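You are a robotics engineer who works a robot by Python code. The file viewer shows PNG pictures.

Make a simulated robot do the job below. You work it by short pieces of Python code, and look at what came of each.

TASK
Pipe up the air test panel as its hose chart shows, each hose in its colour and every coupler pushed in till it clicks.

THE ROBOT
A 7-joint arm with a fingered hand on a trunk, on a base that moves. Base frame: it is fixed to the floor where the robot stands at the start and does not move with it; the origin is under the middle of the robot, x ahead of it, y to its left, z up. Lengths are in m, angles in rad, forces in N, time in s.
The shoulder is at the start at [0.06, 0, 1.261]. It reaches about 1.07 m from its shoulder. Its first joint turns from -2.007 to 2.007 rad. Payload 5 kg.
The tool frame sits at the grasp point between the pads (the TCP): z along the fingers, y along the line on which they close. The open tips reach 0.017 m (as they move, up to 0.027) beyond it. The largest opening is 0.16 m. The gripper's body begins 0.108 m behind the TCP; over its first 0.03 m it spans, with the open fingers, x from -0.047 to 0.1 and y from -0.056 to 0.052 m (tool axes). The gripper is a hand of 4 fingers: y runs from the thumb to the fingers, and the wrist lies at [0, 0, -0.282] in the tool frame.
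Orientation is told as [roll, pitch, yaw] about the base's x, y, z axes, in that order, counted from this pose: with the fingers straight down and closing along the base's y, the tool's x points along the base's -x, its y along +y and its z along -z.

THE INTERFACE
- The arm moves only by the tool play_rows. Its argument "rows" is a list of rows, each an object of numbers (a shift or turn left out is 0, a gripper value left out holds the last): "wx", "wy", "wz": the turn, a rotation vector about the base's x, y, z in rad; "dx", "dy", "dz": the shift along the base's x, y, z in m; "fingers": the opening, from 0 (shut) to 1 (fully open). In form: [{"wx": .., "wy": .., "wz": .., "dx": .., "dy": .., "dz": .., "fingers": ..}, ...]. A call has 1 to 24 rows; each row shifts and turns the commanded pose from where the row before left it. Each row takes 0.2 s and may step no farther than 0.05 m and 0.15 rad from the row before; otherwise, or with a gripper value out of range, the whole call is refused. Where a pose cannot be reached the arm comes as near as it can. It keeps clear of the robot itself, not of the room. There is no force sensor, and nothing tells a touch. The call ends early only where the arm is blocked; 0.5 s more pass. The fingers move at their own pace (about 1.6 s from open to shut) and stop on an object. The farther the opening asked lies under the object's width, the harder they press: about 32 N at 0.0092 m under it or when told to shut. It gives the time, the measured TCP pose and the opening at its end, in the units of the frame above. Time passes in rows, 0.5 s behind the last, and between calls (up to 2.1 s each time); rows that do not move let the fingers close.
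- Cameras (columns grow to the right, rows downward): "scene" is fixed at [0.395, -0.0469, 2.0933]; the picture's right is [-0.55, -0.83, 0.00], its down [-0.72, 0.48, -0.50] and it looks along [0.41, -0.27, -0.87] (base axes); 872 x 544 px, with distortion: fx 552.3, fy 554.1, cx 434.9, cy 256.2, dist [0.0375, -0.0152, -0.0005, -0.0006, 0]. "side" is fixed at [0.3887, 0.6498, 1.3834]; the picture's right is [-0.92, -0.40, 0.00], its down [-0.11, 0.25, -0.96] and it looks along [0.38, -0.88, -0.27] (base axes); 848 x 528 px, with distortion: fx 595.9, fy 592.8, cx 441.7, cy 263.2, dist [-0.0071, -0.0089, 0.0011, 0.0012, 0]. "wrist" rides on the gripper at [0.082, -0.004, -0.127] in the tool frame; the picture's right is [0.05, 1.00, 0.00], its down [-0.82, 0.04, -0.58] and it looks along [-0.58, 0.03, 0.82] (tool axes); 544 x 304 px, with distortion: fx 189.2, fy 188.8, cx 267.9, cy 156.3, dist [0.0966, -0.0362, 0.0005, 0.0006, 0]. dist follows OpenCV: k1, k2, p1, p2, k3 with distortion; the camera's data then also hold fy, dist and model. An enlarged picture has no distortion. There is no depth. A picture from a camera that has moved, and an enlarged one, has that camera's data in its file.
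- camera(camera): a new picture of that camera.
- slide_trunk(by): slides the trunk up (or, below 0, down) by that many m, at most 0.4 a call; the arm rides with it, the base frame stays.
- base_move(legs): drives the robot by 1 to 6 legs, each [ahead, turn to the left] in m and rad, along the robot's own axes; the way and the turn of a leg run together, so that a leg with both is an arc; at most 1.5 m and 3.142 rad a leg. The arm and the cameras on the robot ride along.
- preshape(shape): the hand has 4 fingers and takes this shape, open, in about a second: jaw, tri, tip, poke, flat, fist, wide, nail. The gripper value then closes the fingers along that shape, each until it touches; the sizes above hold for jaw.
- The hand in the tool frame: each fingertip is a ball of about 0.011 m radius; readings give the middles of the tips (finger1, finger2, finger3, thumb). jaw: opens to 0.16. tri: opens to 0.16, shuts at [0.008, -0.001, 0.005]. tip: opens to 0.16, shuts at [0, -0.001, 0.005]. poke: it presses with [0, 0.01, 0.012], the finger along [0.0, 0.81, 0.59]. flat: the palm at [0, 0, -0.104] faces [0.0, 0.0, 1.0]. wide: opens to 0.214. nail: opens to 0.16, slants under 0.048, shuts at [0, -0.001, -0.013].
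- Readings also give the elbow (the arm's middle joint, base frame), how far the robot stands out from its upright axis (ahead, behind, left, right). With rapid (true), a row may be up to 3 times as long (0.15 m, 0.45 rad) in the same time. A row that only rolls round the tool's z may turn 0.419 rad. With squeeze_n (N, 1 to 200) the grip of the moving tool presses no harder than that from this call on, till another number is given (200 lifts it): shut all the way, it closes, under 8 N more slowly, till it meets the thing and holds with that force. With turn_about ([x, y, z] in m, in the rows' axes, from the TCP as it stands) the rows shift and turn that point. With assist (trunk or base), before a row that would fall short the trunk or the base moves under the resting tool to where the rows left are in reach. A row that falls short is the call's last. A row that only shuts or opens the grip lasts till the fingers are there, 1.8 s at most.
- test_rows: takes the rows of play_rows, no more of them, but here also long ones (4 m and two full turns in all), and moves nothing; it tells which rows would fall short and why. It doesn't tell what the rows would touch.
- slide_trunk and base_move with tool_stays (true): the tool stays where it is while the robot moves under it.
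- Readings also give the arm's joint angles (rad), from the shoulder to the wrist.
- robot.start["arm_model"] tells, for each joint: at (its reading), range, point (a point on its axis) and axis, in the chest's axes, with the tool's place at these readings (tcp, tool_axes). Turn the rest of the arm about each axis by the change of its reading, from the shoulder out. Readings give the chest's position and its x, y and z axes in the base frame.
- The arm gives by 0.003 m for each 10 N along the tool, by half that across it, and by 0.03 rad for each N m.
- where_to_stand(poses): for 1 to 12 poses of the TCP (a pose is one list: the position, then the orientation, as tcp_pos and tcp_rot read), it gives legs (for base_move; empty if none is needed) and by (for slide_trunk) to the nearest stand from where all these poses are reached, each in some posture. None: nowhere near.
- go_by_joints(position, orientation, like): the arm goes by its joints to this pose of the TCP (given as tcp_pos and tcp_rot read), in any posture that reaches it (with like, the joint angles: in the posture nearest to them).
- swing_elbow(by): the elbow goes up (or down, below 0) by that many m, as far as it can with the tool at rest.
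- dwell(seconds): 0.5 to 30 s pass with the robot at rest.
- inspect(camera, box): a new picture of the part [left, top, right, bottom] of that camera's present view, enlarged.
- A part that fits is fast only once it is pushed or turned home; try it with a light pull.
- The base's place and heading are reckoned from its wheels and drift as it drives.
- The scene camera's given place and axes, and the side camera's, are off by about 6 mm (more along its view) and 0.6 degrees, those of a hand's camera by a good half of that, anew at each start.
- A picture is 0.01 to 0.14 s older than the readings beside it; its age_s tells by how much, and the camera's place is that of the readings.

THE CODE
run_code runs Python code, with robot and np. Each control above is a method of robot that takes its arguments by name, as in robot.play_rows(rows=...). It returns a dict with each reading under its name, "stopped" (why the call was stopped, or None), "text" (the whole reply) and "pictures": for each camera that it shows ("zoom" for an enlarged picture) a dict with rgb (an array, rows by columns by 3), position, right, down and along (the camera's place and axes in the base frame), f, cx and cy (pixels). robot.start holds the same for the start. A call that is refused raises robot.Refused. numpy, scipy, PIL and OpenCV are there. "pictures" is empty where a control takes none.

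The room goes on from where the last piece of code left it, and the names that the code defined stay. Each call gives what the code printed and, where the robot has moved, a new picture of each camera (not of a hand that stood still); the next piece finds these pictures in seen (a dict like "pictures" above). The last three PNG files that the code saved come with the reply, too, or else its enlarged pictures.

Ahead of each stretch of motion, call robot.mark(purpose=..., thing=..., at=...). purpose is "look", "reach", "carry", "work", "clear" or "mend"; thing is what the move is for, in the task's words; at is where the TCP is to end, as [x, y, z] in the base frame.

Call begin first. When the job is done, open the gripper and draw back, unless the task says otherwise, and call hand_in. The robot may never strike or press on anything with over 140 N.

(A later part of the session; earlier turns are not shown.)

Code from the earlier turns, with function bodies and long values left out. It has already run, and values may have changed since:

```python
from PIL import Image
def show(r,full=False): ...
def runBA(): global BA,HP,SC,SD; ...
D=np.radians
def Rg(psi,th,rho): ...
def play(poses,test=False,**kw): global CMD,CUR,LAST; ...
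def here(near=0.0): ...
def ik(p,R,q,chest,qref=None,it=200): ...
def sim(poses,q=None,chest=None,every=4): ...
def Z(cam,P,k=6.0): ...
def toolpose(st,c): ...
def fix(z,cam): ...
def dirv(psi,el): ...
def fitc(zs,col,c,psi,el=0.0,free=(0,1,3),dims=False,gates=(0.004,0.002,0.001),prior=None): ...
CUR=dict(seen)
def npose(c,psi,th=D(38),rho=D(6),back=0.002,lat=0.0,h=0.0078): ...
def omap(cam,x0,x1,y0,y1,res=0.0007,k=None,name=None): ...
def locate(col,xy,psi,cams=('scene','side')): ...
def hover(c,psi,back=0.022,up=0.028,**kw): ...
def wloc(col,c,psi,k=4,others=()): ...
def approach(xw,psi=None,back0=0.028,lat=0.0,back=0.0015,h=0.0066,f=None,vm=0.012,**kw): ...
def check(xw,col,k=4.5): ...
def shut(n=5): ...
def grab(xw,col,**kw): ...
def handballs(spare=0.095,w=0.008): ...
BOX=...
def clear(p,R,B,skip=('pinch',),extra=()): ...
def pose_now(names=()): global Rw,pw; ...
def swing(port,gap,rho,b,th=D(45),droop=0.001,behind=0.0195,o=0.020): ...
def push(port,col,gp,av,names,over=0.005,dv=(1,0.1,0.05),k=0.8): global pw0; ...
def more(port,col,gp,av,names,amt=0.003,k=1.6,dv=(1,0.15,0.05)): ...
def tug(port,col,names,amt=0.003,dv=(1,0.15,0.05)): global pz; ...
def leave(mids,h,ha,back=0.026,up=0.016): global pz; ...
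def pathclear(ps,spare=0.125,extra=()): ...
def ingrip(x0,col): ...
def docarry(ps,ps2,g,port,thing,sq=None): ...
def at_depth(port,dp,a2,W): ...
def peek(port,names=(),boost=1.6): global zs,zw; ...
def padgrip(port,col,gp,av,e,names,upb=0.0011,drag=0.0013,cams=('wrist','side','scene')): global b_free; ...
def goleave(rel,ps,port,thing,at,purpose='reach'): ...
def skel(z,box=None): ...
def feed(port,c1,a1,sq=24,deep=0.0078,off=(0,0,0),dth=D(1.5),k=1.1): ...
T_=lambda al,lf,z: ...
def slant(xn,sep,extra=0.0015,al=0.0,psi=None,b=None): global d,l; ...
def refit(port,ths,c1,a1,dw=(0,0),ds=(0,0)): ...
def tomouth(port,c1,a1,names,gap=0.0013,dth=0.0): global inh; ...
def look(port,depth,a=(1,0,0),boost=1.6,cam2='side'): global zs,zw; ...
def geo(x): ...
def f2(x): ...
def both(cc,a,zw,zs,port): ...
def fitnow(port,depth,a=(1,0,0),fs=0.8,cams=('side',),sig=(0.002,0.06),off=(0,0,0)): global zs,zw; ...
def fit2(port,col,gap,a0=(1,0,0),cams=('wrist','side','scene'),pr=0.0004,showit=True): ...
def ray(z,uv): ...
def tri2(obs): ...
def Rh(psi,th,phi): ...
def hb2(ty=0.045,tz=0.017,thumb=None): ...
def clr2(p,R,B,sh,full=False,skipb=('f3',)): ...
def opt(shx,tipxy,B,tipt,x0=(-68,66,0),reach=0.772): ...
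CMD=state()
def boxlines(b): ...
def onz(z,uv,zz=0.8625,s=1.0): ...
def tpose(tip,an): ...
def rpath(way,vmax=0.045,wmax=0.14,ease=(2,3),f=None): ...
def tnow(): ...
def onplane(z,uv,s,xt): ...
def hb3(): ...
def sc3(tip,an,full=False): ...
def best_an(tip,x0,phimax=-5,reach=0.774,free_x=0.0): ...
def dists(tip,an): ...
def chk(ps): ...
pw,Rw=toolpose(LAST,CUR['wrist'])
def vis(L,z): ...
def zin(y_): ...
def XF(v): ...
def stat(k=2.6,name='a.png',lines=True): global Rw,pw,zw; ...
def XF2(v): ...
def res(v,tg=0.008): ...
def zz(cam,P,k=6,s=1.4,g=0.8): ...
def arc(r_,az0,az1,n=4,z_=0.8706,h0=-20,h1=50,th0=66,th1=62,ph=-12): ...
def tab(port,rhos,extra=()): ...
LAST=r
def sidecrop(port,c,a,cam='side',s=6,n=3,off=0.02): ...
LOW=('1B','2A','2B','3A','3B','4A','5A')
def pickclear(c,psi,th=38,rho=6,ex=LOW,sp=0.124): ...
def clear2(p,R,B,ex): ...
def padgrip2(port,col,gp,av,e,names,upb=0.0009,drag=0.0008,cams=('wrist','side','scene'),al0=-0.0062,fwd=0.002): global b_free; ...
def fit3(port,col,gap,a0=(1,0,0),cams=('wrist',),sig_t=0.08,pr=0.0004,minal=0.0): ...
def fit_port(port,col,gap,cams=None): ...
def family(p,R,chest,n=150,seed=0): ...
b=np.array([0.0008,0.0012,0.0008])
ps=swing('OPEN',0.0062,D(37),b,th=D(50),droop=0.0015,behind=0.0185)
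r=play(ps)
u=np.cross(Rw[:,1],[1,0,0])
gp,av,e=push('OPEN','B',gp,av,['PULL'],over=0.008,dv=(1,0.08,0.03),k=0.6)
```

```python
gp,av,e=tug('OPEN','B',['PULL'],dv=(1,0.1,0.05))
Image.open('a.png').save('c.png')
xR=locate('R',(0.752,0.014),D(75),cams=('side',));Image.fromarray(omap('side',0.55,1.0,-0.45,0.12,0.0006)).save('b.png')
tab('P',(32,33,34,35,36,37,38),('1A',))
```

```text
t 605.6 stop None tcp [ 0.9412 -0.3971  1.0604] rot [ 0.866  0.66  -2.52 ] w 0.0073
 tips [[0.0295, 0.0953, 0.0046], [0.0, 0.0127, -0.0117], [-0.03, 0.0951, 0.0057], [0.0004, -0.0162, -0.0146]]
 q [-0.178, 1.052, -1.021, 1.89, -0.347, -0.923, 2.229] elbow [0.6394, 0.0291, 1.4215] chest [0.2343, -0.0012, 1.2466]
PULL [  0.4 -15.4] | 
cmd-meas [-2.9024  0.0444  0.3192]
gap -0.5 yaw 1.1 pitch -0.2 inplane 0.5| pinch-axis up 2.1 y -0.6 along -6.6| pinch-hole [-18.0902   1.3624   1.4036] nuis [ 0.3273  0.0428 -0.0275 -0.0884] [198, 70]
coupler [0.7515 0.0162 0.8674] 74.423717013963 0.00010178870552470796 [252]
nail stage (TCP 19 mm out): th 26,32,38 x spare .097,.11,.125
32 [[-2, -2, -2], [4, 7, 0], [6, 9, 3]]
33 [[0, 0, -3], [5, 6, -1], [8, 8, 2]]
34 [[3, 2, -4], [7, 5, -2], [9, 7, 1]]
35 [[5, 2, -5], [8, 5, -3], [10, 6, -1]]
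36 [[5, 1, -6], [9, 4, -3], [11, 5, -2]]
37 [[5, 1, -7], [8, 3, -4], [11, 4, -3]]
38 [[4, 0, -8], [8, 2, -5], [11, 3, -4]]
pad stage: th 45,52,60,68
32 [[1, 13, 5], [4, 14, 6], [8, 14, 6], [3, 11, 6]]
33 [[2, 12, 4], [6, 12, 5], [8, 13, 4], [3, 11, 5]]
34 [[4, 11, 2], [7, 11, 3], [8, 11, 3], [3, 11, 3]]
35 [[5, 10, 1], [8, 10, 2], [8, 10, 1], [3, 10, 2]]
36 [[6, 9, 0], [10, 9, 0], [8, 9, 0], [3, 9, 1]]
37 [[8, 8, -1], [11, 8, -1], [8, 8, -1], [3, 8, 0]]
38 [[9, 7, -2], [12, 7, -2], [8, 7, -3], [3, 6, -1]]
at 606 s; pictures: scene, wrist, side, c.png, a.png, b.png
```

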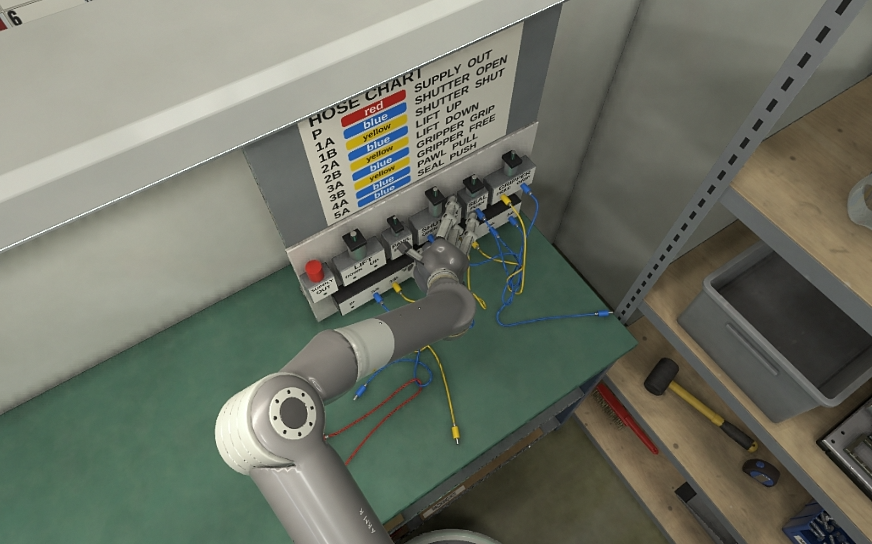

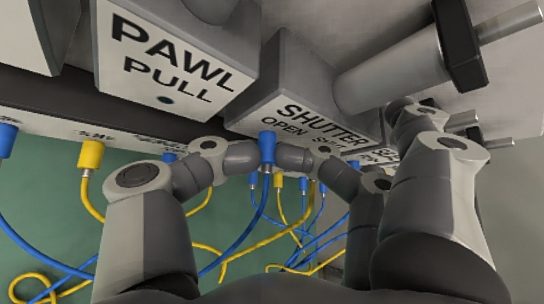

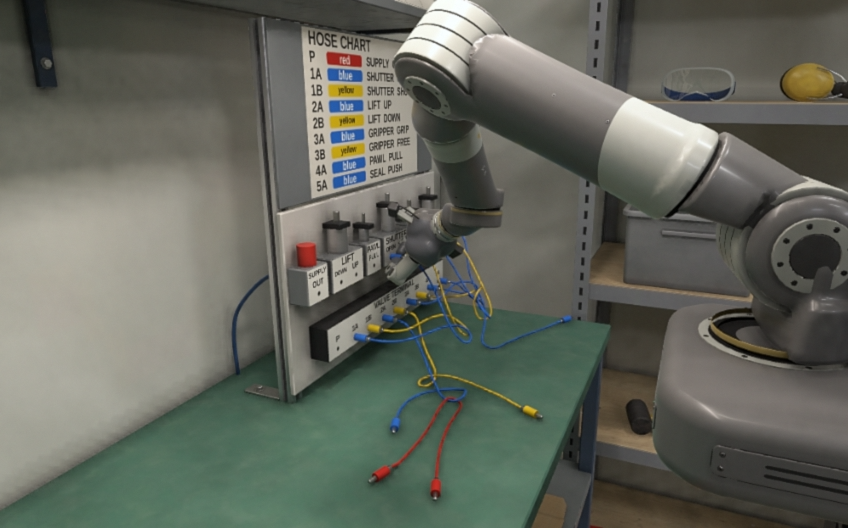

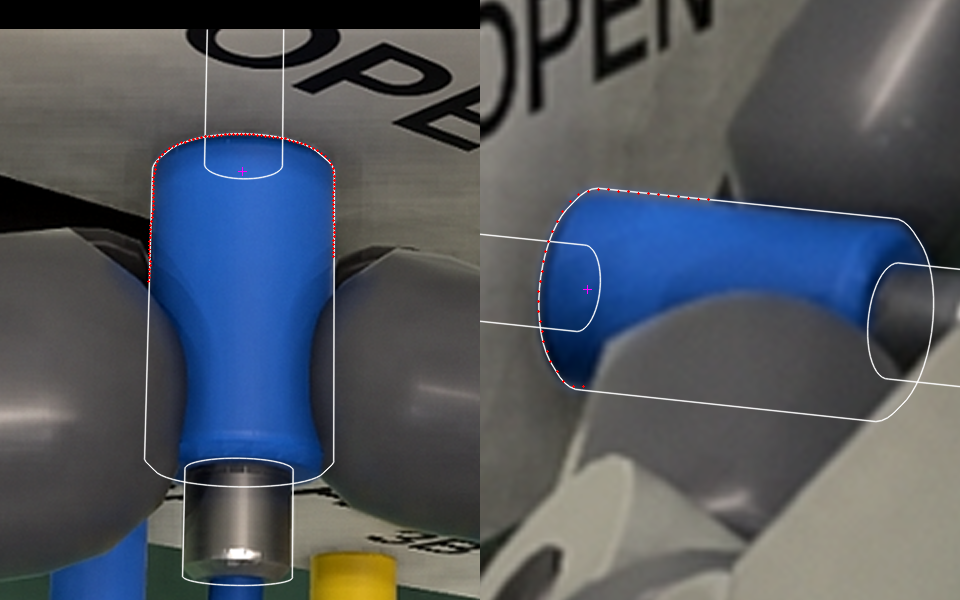

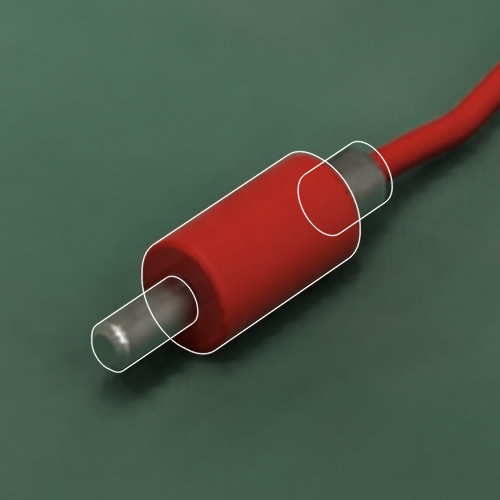

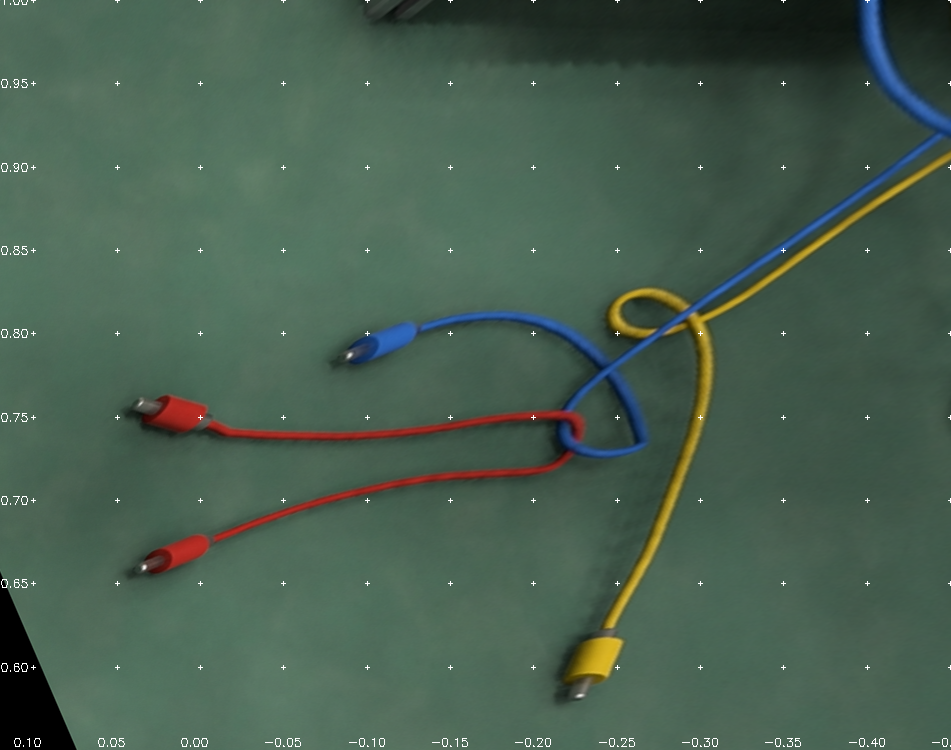

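```python
xB=locate('B',(0.640,-0.692),D(-120))
cs=fix(CUR['scene'],'scene');cd=fix(CUR['side'],'side')
for us,ud in(((632,305),(588,200)),((700,200),(596,100))):
    o1,d1=ray(cs,np.array(us,float));o2,d2=ray(cd,np.array(ud,float))
    t=np.linalg.solve(np.c_[d1[:2],-d2[:2]],(o2-o1)[:2]);print('upright',o1+t[0]*d1)
for rho in(33,34,35):
    print(rho,[round(clear(HP['P']+[-0.019,0,0],Rg(0,D(th),D(rho)),handballs(sp),extra=('UP','PULL','1A'))[0]*1000) for th in(32,38) for sp in(0.095,0.11,0.124)])
tab('PULL',(38,40,42,44,46,48,50,52),('OPEN',))
Image.fromarray(zz('scene',[0.66,-0.70,0.87],3)).save('b.png')
```

```text
coupler [ 0.6404 -0.6917  0.8674] -117.46059572025707 0.00011991652004980531 [170, 157]
upright [ 0.6232 -0.789   0.83  ]
upright [ 0.6027 -0.6849  1.3777]
33 [3, 6, -1, 6, 8, 1]
34 [5, 5, -2, 7, 7, 1]
35 [6, 5, -2, 8, 6, 0]
nail stage (TCP 19 mm out): th 26,32,38 x spare .097,.11,.125
38 [[2, 1, -10], [5, 3, -7], [7, 2, -4]]
40 [[3, 3, -7], [7, 2, -5], [10, 2, -2]]
42 [[-1, -1, -4], [9, 3, -2], [12, 4, 1]]
44 [[-4, -4, -4], [7, 6, 2], [12, 7, 4]]
46 [[-4, -4, -4], [7, 7, 6], [11, 11, 8]]
48 [[-2, -2, -2], [6, 8, 8], [9, 15, 12]]
50 [[1, 1, 1], [4, 11, 11], [8, 17, 16]]
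52 [[0, 5, 5], [3, 13, 13], [6, 16, 20]]
pad stage: th 45,52,60,68
38 [[-1, -3, -7], [2, 0, -8], [5, 2, -5], [3, 1, -1]]
40 [[2, -1, -10], [4, 2, -8], [8, 1, -4], [3, 1, 0]]
42 [[4, 2, -7], [7, 1, -5], [8, 2, -2], [3, 4, 2]]
44 [[7, 2, -4], [10, 4, -2], [8, 6, 1], [3, 8, 4]]
46 [[10, 5, 0], [12, 7, 2], [8, 9, 4], [3, 11, 7]]
48 [[9, 8, 4], [12, 11, 6], [8, 13, 8], [3, 14, 11]]
50 [[7, 12, 8], [10, 14, 10], [8, 17, 12], [3, 16, 15]]
52 [[5, 13, 12], [8, 16, 14], [9, 19, 17], [5, 17, 19]]
at 606 s; pictures: a.png, b.png
```

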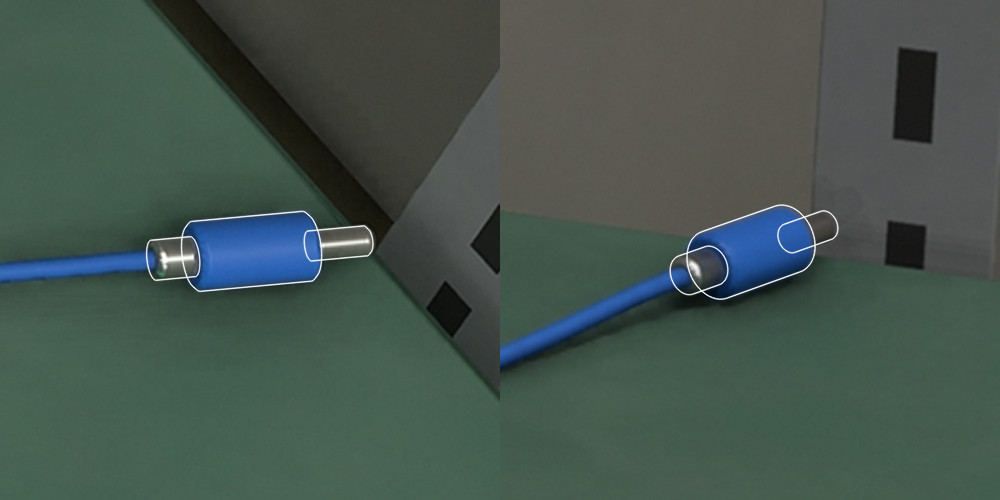

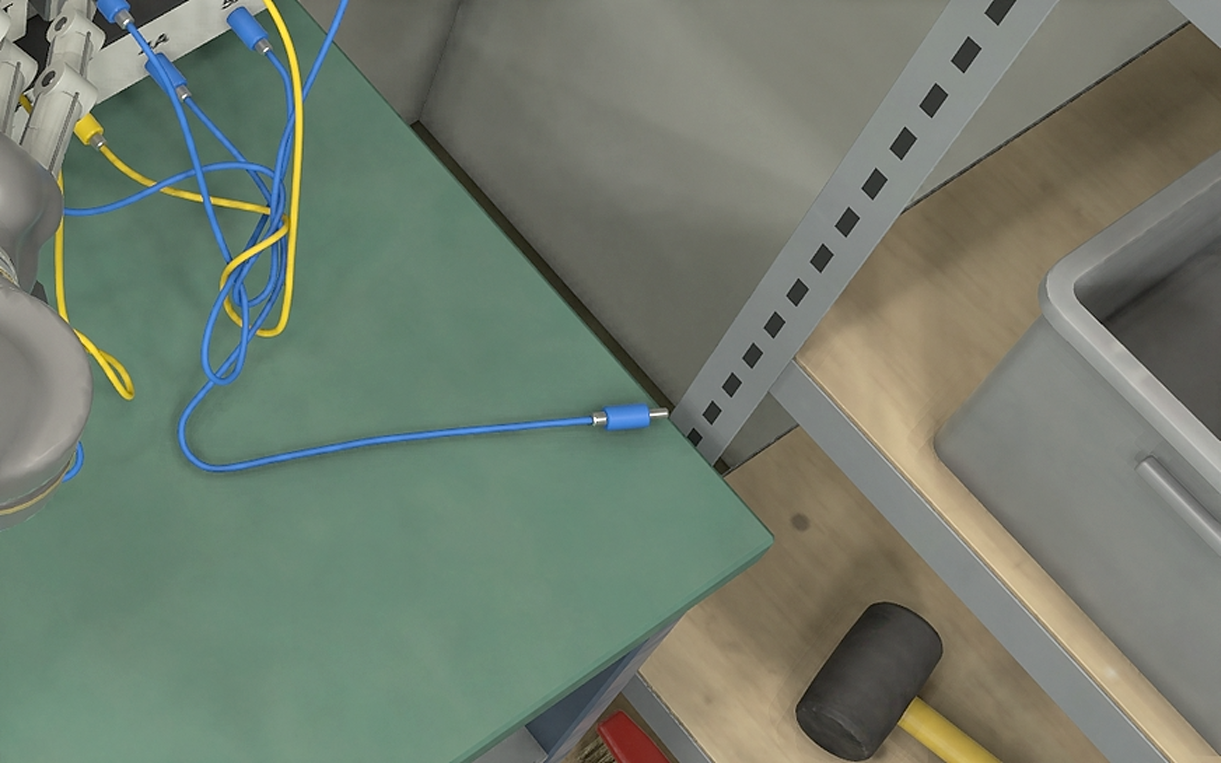

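```python
zA=Z('scene',np.array([0.66,-0.70,0.87]),3);zB=Z('side',np.array([0.55,-0.80,0.9]),4)
Image.fromarray(zB['rgb']).save('a.png')
for uv in((795,358),(1221,748)):
    o,d=ray(zA,np.array(uv)/1.4);print('scene plane slope dz/dy',d[2]/d[1],o, [np.round(o+d*(y-o[1])/d[1],3) for y in(-0.75,-0.8,-0.85)])
```

```text
scene plane slope dz/dy 1.618056549251957 [ 0.3991 -0.0437  2.0907] [array([ 0.6  , -0.75 ,  0.948]), array([ 0.615, -0.8  ,  0.867]), array([ 0.629, -0.85 ,  0.786])]
scene plane slope dz/dy 1.5606152117193863 [ 0.3991 -0.0437  2.0907] [array([ 0.33 , -0.75 ,  0.988]), array([ 0.325, -0.8  ,  0.91 ]), array([ 0.32 , -0.85 ,  0.832])]
at 606 s; pictures: a.png
```

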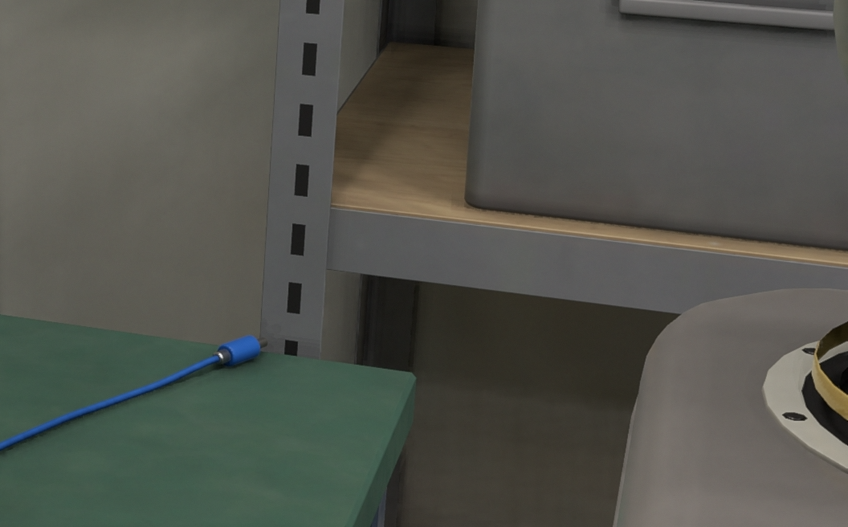

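```python
def tri(o1,d1,o2,d2):
    t=np.linalg.lstsq(np.c_[d1,-d2],o2-o1,rcond=None)[0];return o1+t[0]*d1,np.linalg.norm(o1+t[0]*d1-o2-t[1]*d2)
print(tri(*ray(zA,np.array((795,358))/1.4),*ray(zB,np.array((331.,206)))))
print(tri(*ray(zA,np.array((768,393))/1.4),*ray(zB,np.array((327.,268)))))
o,d=ray(zB,np.array((272.,200)));print([np.round(o+d*(y-o[1])/d[1],3) for y in(-0.74,-0.76,-0.78)])
o,d=ray(zA,np.array((742,318))/1.4);print([np.round(o+d*(y-o[1])/d[1],3) for y in(-0.74,-0.76,-0.78)])
```

```text
(array([ 0.6008, -0.7514,  0.9455]), np.float64(0.0005010014573324736))
(array([ 0.6   , -0.7473,  0.907 ]), np.float64(0.0005609198289044327))
[array([ 0.635, -0.74 ,  0.949]), array([ 0.639, -0.76 ,  0.942]), array([ 0.642, -0.78 ,  0.936])]
[array([ 0.633, -0.74 ,  0.952]), array([ 0.64, -0.76,  0.92]), array([ 0.647, -0.78 ,  0.887])]
at 606 s; pictures: none, as the robot has not moved
```

```python
BOX['upright']=(0.598,0.640,-0.79,-0.745,0,2.2);BOX['shelf']=(-0.3,0.62,-1.1,-0.746,0.905,0.948);BOX['bin']=(0.1,0.53,-1.1,-0.76,0.94,1.2)
psiB=xB[3]+2*np.pi
h,ha=hover(xB[:3],psiB,back=0.018,up=0.026,lat=0.002)
rel,ps=leave([([0.79,-0.35,1.11],[25,42,27]),([0.645,-0.41,1.04],[125,27,10]),([0.625,-0.55,0.985],[202,28,7]),([0.648,-0.648,0.928],[237,37,6])],h,ha)
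q=sim(ps,every=3)
def allclear(ps,sp=0.124,w=0.022,ex=()):
    o=[clear(p,R,handballs(sp,w),skip=(),extra=ex) for p,R,f in ps];return [(int(round(c[0]*1000)),c[2]) for c in o]
print(allclear(ps[2:]))
g,a,d=npose(xB[:3],psiB,lat=0.002,back=-0.0005,h=0.006);bx=BOX.pop('bench');print(allclear([(g,Rg(*a),0)]),ik(g,Rg(*a),q,np.array(LAST['chest position'])));BOX['bench']=bx
play(ps,test=True);
```

```text
0 [-0.21  1.02 -1.04  1.94 -0.35 -0.94  2.22] 0.0 elbow [0.63 0.04 1.43] wrist [ 0.71 -0.28  1.21]
3 [-0.14  0.76 -1.13  2.15 -0.74 -1.23  2.27] 0.0 elbow [0.58 0.   1.52] wrist [ 0.6  -0.31  1.28]
6 [ 0.12  0.75 -1.1   1.99 -1.1  -1.61  2.34] 0.0 elbow [ 0.56 -0.07  1.52] wrist [ 0.56 -0.41  1.31]
9 [ 0.31  0.85 -1.03  1.75 -1.28 -1.89  2.29] 0.0 elbow [ 0.57 -0.13  1.49] wrist [ 0.58 -0.48  1.31]
12 [ 0.38  0.97 -1.    1.53 -1.4  -2.05  2.12] 0.0 elbow [ 0.59 -0.16  1.45] wrist [ 0.62 -0.52  1.31]
15 [ 0.39  1.09 -1.03  1.36 -1.5  -2.13  1.85] 0.0 elbow [ 0.61 -0.17  1.41] wrist [ 0.67 -0.54  1.29]
18 [ 0.38  1.2  -1.08  1.21 -1.59 -2.14  1.52] 0.0 elbow [ 0.62 -0.17  1.37] wrist [ 0.72 -0.54  1.28]
21 [ 0.35  1.31 -1.17  1.12 -1.69 -2.05  1.09] 0.0 elbow [ 0.64 -0.17  1.33] wrist [ 0.75 -0.54  1.26]
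24 [ 0.32  1.4  -1.28  1.1  -1.77 -1.83  0.58] 0.0 elbow [ 0.65 -0.16  1.3 ] wrist [ 0.76 -0.53  1.24]
27 [ 0.28  1.51 -1.37  1.13 -1.81 -1.54  0.07] 0.0 elbow [ 0.65 -0.15  1.26] wrist [ 0.76 -0.52  1.21]
30 [ 0.28  1.65 -1.42  1.11 -1.81 -1.2  -0.34] 0.0 elbow [ 0.65 -0.15  1.21] wrist [ 0.76 -0.52  1.15]
32 [ 0.32  1.7  -1.42  1.06 -1.8  -1.11 -0.42] 0.0 elbow [ 0.65 -0.16  1.19] wrist [ 0.75 -0.53  1.12]
[(65, 'cshcap'), (86, 'cshcap'), (98, 'cshcap'), (105, 'cshcap'), (110, 'cshcap'), (115, 'cshcap'), (120, 'cshcap'), (126, 'cshcap'), (135, 'shut'), (137, 'shut'), (141, 'shut'), (146, 'shut'), (153, 'shut'), (162, 'shut'), (169, 'bench'), (164, 'bench'), (159, 'bench'), (154, 'bench'), (150, 'bench'), (145, 'bench'), (139, 'bench'), (133, 'bench'), (127, 'bench'), (119, 'bench'), (110, 'bench'), (100, 'bench'), (89, 'bench'), (74, 'bench'), (55, 'bench'), (36, 'bench'), (27, 'bench')]
[(44, 'upright')] (array([ 0.3851,  1.7405, -1.4194,  0.98  , -1.8016, -1.0952, -0.3915]), np.float64(2.4248650942480384e-05))
every row is in reach
fingertips at the last pose, as now bent (base frame): [[0.555, -0.656, 0.918], [0.642, -0.663, 0.905], [0.573, -0.612, 0.882], [0.67, -0.676, 0.904]]
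at 606 s; pictures: scene, wrist, side
```

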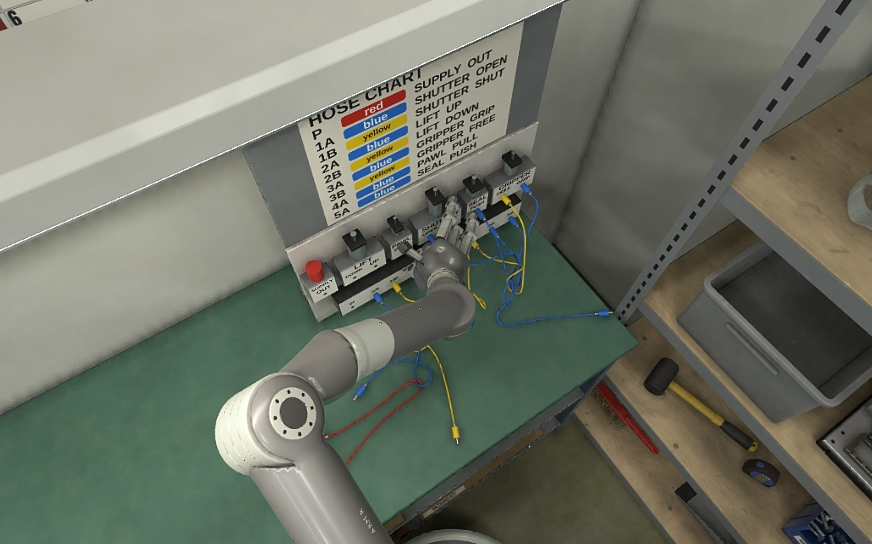

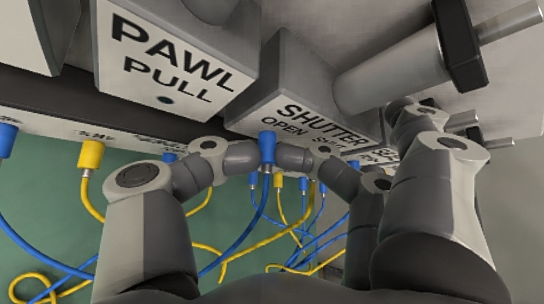

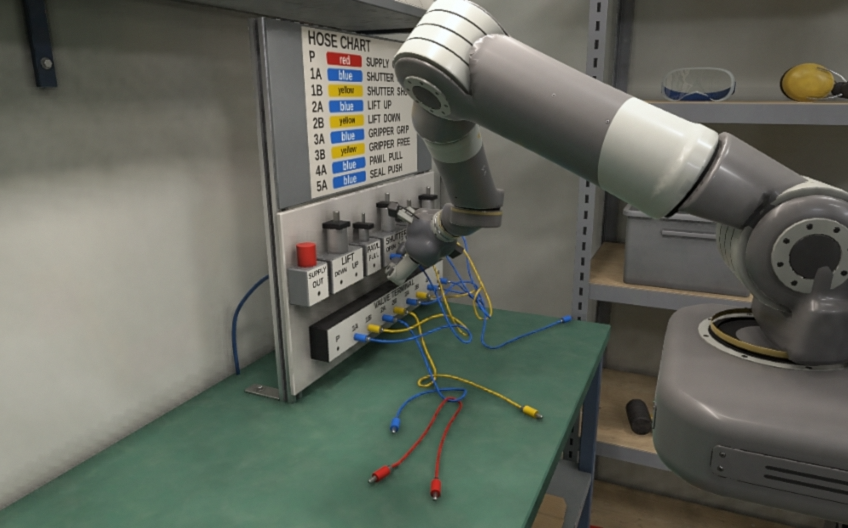

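```python
import inspect as _ins
print(xB, np.degrees(psiB), h, np.degrees(ha), len(rel), len(ps))
print(HP)
print(LOW)
```

```text
[ 0.6404 -0.6917  0.8674 -2.0501  0.      0.024   0.007 ] 242.53940427974294 [ 0.6505 -0.6745  0.8948] [242.5394  38.       6.    ] 1 33
{'P': array([ 0.9477, -0.1836,  0.9442]), '1A': array([ 0.9478, -0.2436,  0.9442]), '1B': array([ 0.9479, -0.2935,  0.9442]), '2A': array([ 0.9479, -0.3534,  0.9442]), '2B': array([ 0.948 , -0.4033,  0.9442]), '3A': array([ 0.948 , -0.4633,  0.9442]), '3B': array([ 0.9481, -0.5133,  0.9442]), '4A': array([ 0.9482, -0.5733,  0.9442]), '5A': array([ 0.9482, -0.6333,  0.9442]), 'OUT': array([ 0.9478, -0.1366,  1.0639]), 'DOWN': array([ 0.9479, -0.2054,  1.0639]), 'UP': array([ 0.9479, -0.2564,  1.0639]), 'PULL': array([ 0.948 , -0.3233,  1.0639]), 'OPEN': array([ 0.9481, -0.3932,  1.0639]), 'SHUT': array([ 0.9481, -0.4482,  1.0639]), 'PUSH': array([ 0.9482, -0.5202,  1.0639]), 'FREE': array([ 0.9483, -0.5933,  1.0639]), 'GRIP': array([ 0.9483, -0.6512,  1.0639]), 'Rf': array([ 1.073 , -0.0194,  0.8675]), 'Rn': array([ 1.0373, -0.0199,  0.8675]), 'BLf': array([ 0.9794, -0.0665,  0.8675]), 'BLn': array([ 0.9456, -0.0714,  0.8675]), 'YLf': array([0.829 , 0.0316, 0.8675]), 'YLn': array([0.7973, 0.0195, 0.8675]), 'YCf': array([ 0.7274, -0.128 ,  0.8675]), 'YCn': array([ 0.6951, -0.1186,  0.8675]), 'BFf': array([ 0.6287, -0.0429,  0.8675]), 'BFn': array([ 0.5929, -0.0368,  0.8675]), 'BCl': array([ 0.8173, -0.2471,  0.8675]), 'BCr': array([ 0.81  , -0.2795,  0.8675]), 'YRl': array([ 0.5897, -0.5043,  0.8675]), 'YRr': array([ 0.6063, -0.5385,  0.8675]), 'BRf': array([ 0.7054, -0.6561,  0.8675]), 'BRn': array([ 0.6754, -0.6429,  0.8675])}
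('1B', '2A', '2B', '3A', '3B', '4A', '5A')
at 606 s; pictures: none, as the robot has not moved
```

```python
goleave(rel,ps,'OPEN','blue hose coupler (4A) for PULL',xB[:3]); xw,z=wloc('B',xB[:3],psiB,3.5)
print(np.degrees(here(4.2)[1]))
```

```text
t 614.0 stop None tcp [ 0.652  -0.6731  0.8926] rot [0.139 0.661 1.173] w 0.022
 tips [[0.0296, 0.1252, -0.0147], [0.0004, 0.0202, -0.0123], [-0.0306, 0.1243, -0.0139], [0.0004, -0.0236, -0.0133]]
 q [0.328, 1.717, -1.45, 1.044, -1.766, -1.143, -0.401] elbow [0.6441, -0.1588, 1.188] chest [0.2336, 0.0007, 1.2466]
cmd-meas [-0.7954 -0.2701  1.9373] [-117.6611   38.0753    6.3006]
coupler [ 0.6405 -0.6905  0.8674] 242.47926835387634 6.528195961774907e-05 [265]
[242.5394  38.       6.    ]
at 614 s; pictures: scene, wrist, side, a.png
```

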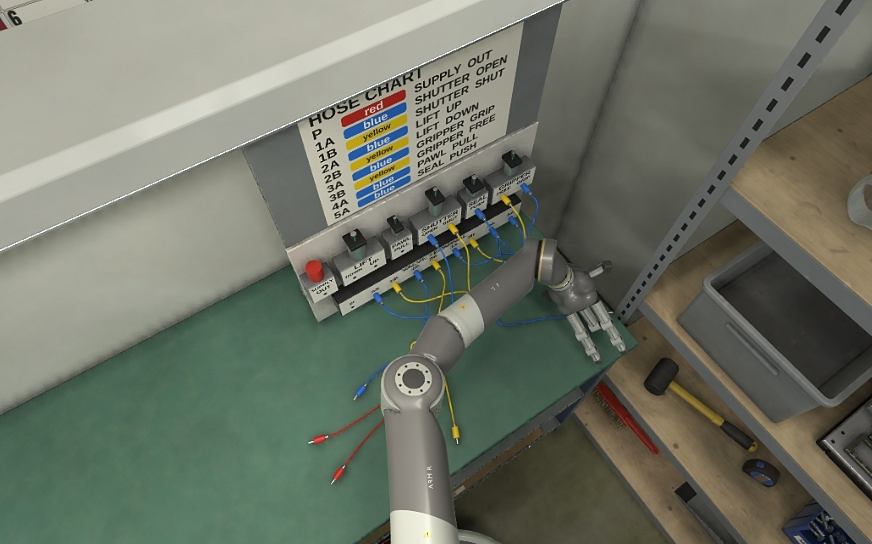

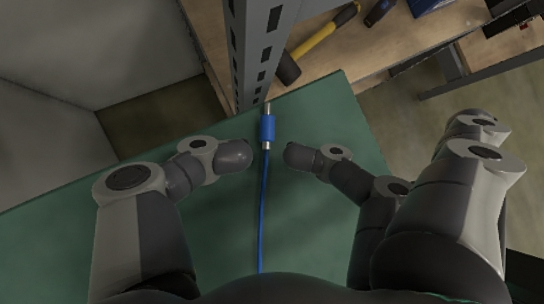

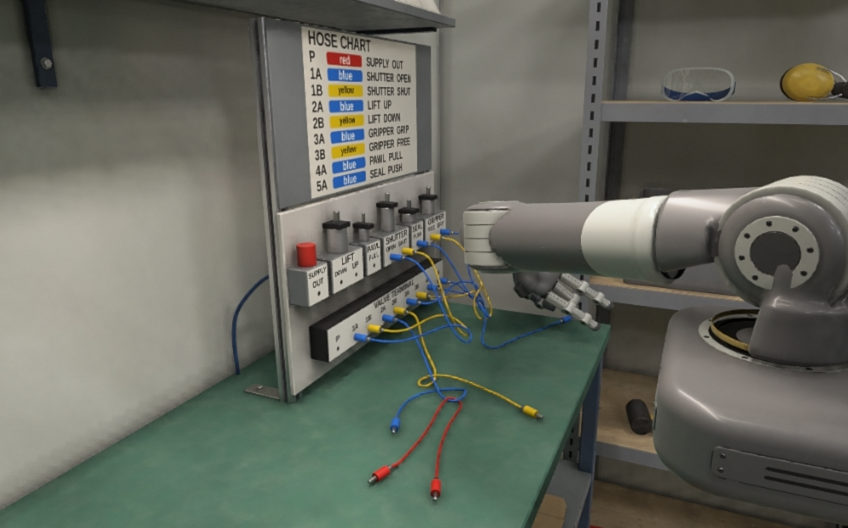

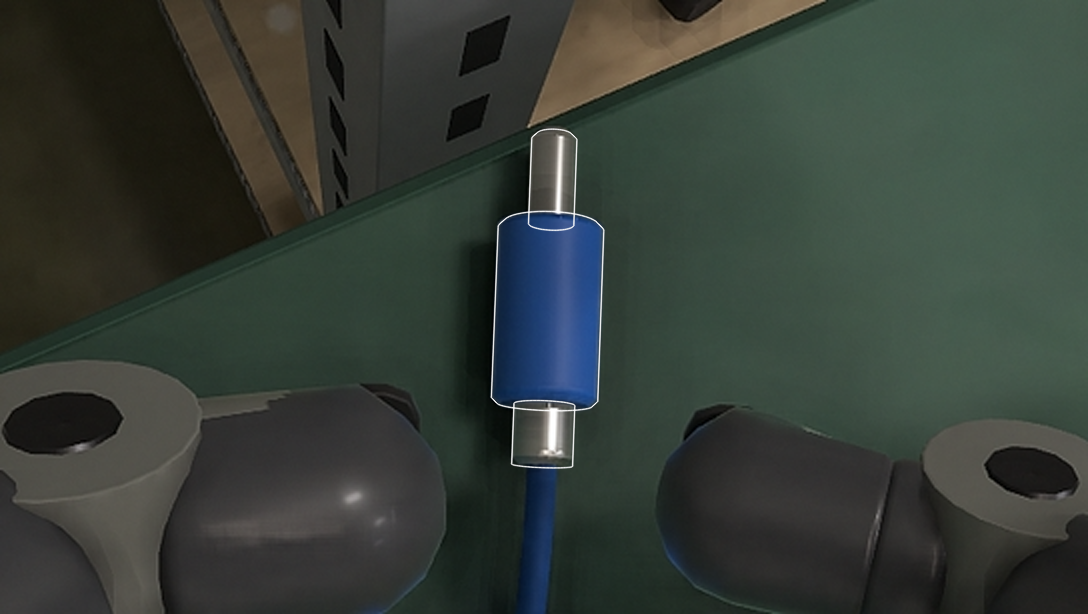

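```python
ps,g=approach(xw,lat=0.0015,back0=0.008,back=-0.0003,h=0.0054)
print(allclear(ps))
xw,inh,perp,ax=grab(xw,'B',lat=0.0015,back0=0.008,back=-0.0003,h=0.0054)
if -0.0022<perp<-0.0003:
    shut(6); inh=ingrip(xw,'B'); print(inh)
```

```text
[(21, 'bench'), (10, 'bench'), (3, 'bench'), (2, 'bench'), (0, 'bench')]
q end [ 0.3842  1.7537 -1.448   0.9794 -1.7632 -1.1131 -0.3951] 2.584832013216201e-05
t 615.2 stop None tcp [ 0.6385 -0.6916  0.8647] rot [0.135 0.66  1.171] w 0.022
 tips [[0.0296, 0.1252, -0.0147], [0.0004, 0.0202, -0.0123], [-0.0306, 0.1243, -0.0139], [0.0004, -0.0236, -0.0133]]
 q [0.387, 1.756, -1.447, 0.977, -1.768, -1.114, -0.389] elbow [0.6302, -0.1793, 1.1671] chest [0.2334, 0.0008, 1.2465]
coupler [ 0.64   -0.6909  0.8674] 242.5597845466612 0.00012669207744912142 [330]
in hand mm [ 0.5309 -1.1608 -3.1588] [ 0.7879 -0.0044  0.6157] tcp z 0.8647245919604907 cmd-meas [2.0419 0.3044 3.6127] [-117.6912   38.0324    6.1181]
below TCP mm -2.8158444079031746 ahead mm -1.5215753704634898
at 615 s; pictures: scene, wrist, side, a.png
```

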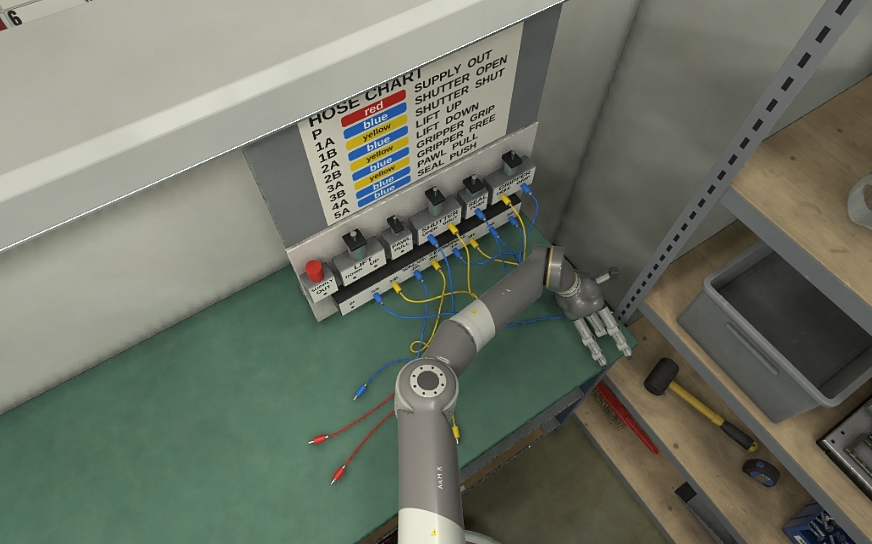

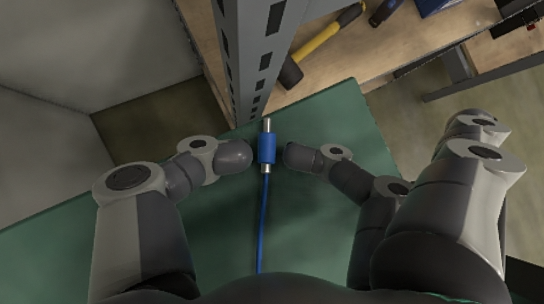

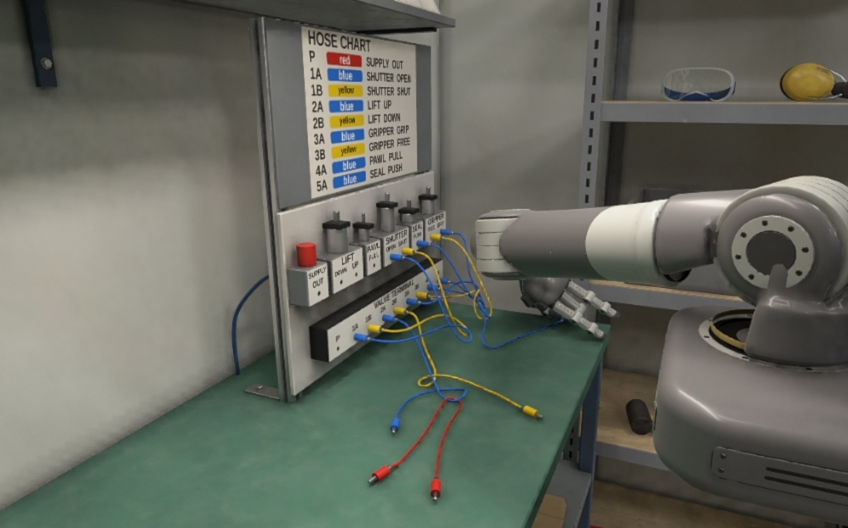

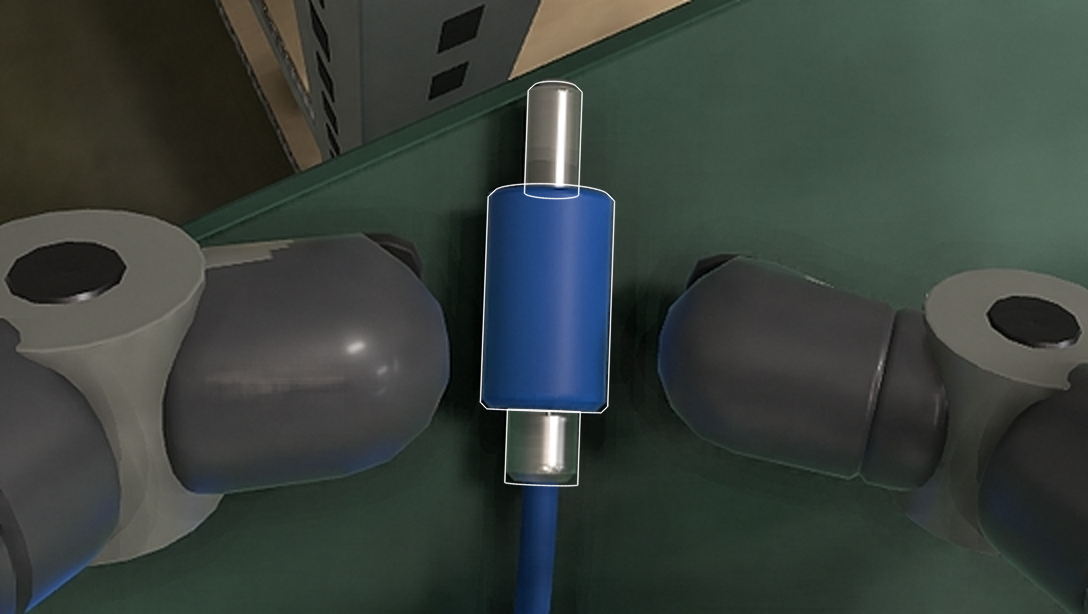

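```python
d=dirv(xw[3],0)
r=play([(CMD[0]-0.0010*d+[0,0,0.0011],CMD[1],None)]);show(r)
xw,inh=check(xw,'B',3.5)
perp=inh[0][2]*inh[1][0]-inh[0][0]*inh[1][2];ax=inh[0]@inh[1];print(perp*1000,ax*1000)
if -0.0024<perp<-0.0003:
    shut(6); inh=ingrip(xw,'B'); print(inh)
```

```text
t 615.6 stop None tcp [ 0.6398 -0.692   0.8694] rot [0.133 0.66  1.171] w 0.022
 tips [[0.0296, 0.1252, -0.0147], [0.0004, 0.0202, -0.0123], [-0.0306, 0.1243, -0.0139], [0.0004, -0.0236, -0.0133]]
 q [0.384, 1.752, -1.447, 0.983, -1.766, -1.114, -0.391] elbow [0.632, -0.1793, 1.1715] chest [0.2334, 0.0009, 1.2466]
coupler [ 0.641  -0.6915  0.8674] 242.4080156486925 7.568900471778042e-05 [324]
in hand mm [-1.1614 -0.9678  0.4395] [ 0.7878 -0.0011  0.616 ] tcp z 0.8685573706585032 cmd-meas [0.5395 1.3044 0.8799] [-117.656    38.0299    6.0226]
1.0616134759152662 -0.6430856642489575
at 616 s; pictures: scene, wrist, side, a.png
```

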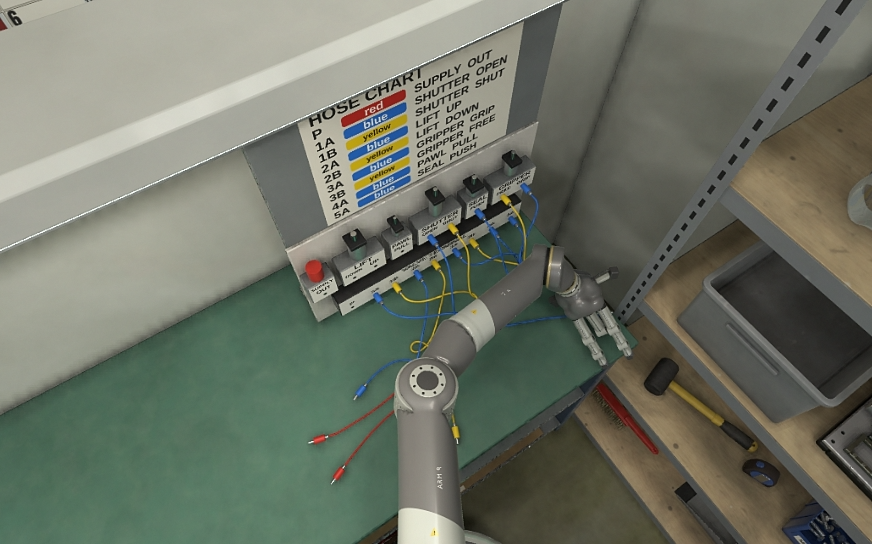

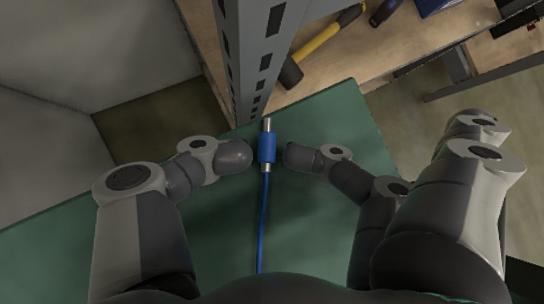

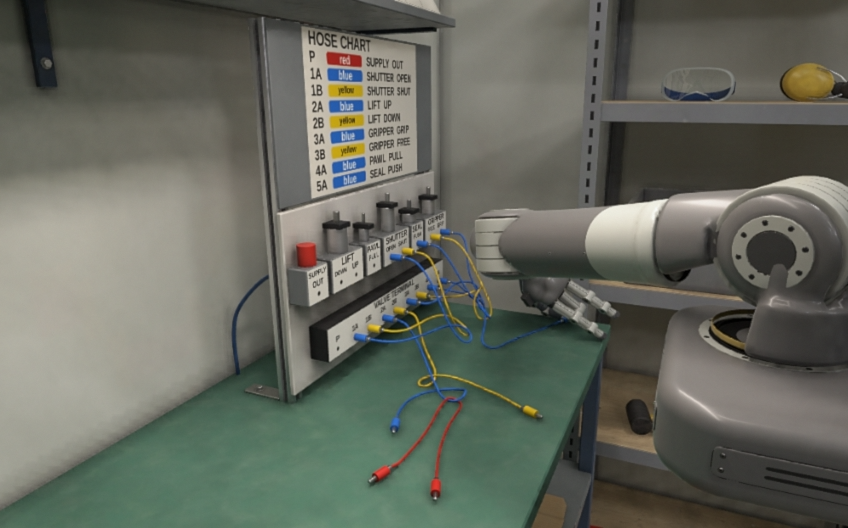

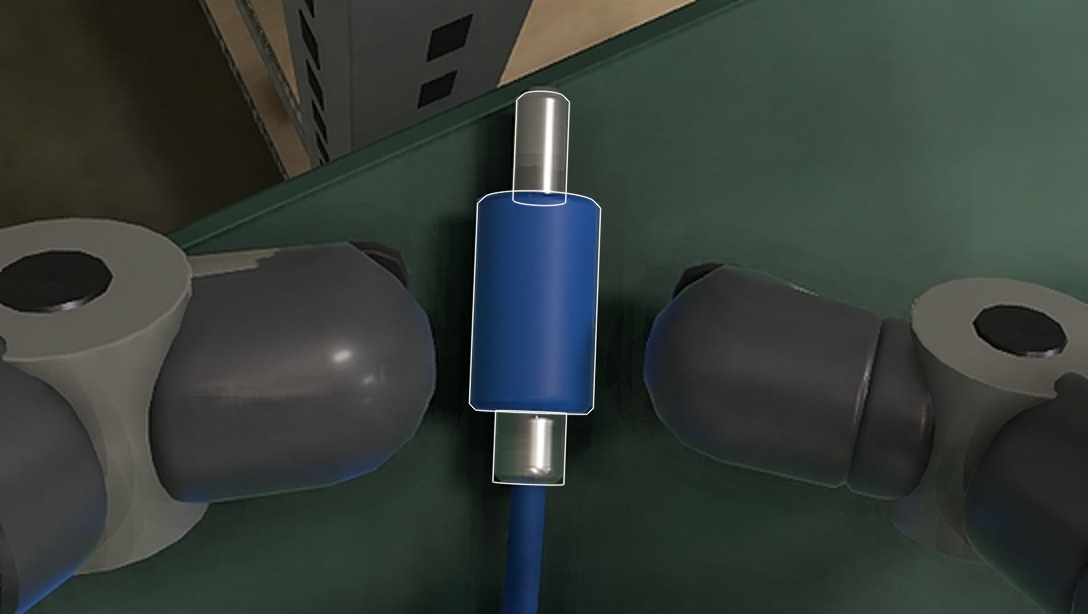

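```python
p,R=toolpose(LAST,CUR['wrist'])
for k in range(2):
    z=Z('wrist',xw[:3],4.5)
    x,e,n=fitc([z],'B',xw[:3],xw[3],free=(0,1,2,3),gates=(0.002,0.001,0.0006))
    ih=(R.T@(x[:3]-p),R.T@dirv(x[3],0));print(x,e,n,(ih[0][2]*ih[1][0]-ih[0][0]*ih[1][2])*1000,ih[0]@ih[1]*1000)
```

```text
[ 0.6409 -0.6914  0.8666  4.2332  0.      0.024   0.007 ] 4.7961171937400905e-05 [415] 1.845292152586513 -0.6432680006473249
[ 0.641  -0.6914  0.8667  4.2328  0.      0.024   0.007 ] 4.8121102162963347e-05 [416] 1.7573795539133772 -0.6533709626483304
at 616 s; pictures: 2093_zoom.png, 2094_zoom.png
```

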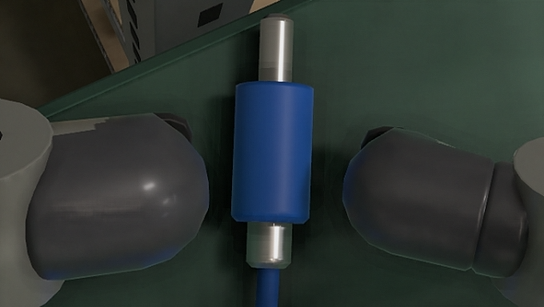

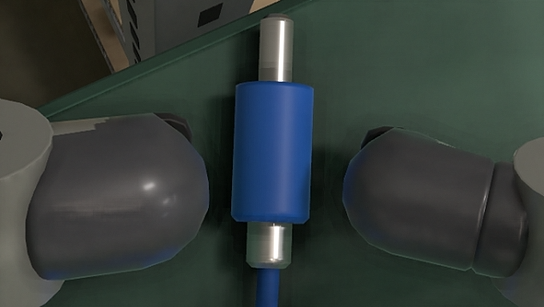

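```python
r=play([(CMD[0]+[0,0,-0.0007],CMD[1],None)]);show(r)
xw,inh=check(xw,'B',3.5)
perp=inh[0][2]*inh[1][0]-inh[0][0]*inh[1][2];ax=inh[0]@inh[1];print(perp*1000,ax*1000)
if -0.0028<perp<-0.0003:
    shut(6); inh=ingrip(xw,'B'); print(inh)
```

```text
t 615.9 stop None tcp [ 0.6396 -0.6921  0.8692] rot [0.135 0.66  1.171] w 0.022
 tips [[0.0296, 0.1252, -0.0147], [0.0004, 0.0202, -0.0123], [-0.0306, 0.1243, -0.0139], [0.0004, -0.0236, -0.0133]]
 q [0.384, 1.754, -1.447, 0.983, -1.768, -1.114, -0.391] elbow [0.632, -0.1793, 1.1715] chest [0.2334, 0.0007, 1.2466]
coupler [ 0.641  -0.6915  0.8674] 242.32385613364295 6.214725420311307e-05 [324]
in hand mm [-1.0912 -1.1099  0.2314] [ 0.7877 -0.0004  0.6161] tcp z 0.8683672474871382 cmd-meas [0.7053 1.363  0.3701] [-117.6994   38.031     6.0777]
0.8545070836013489 -0.7165580153074362
at 616 s; pictures: scene, wrist, side, a.png
```

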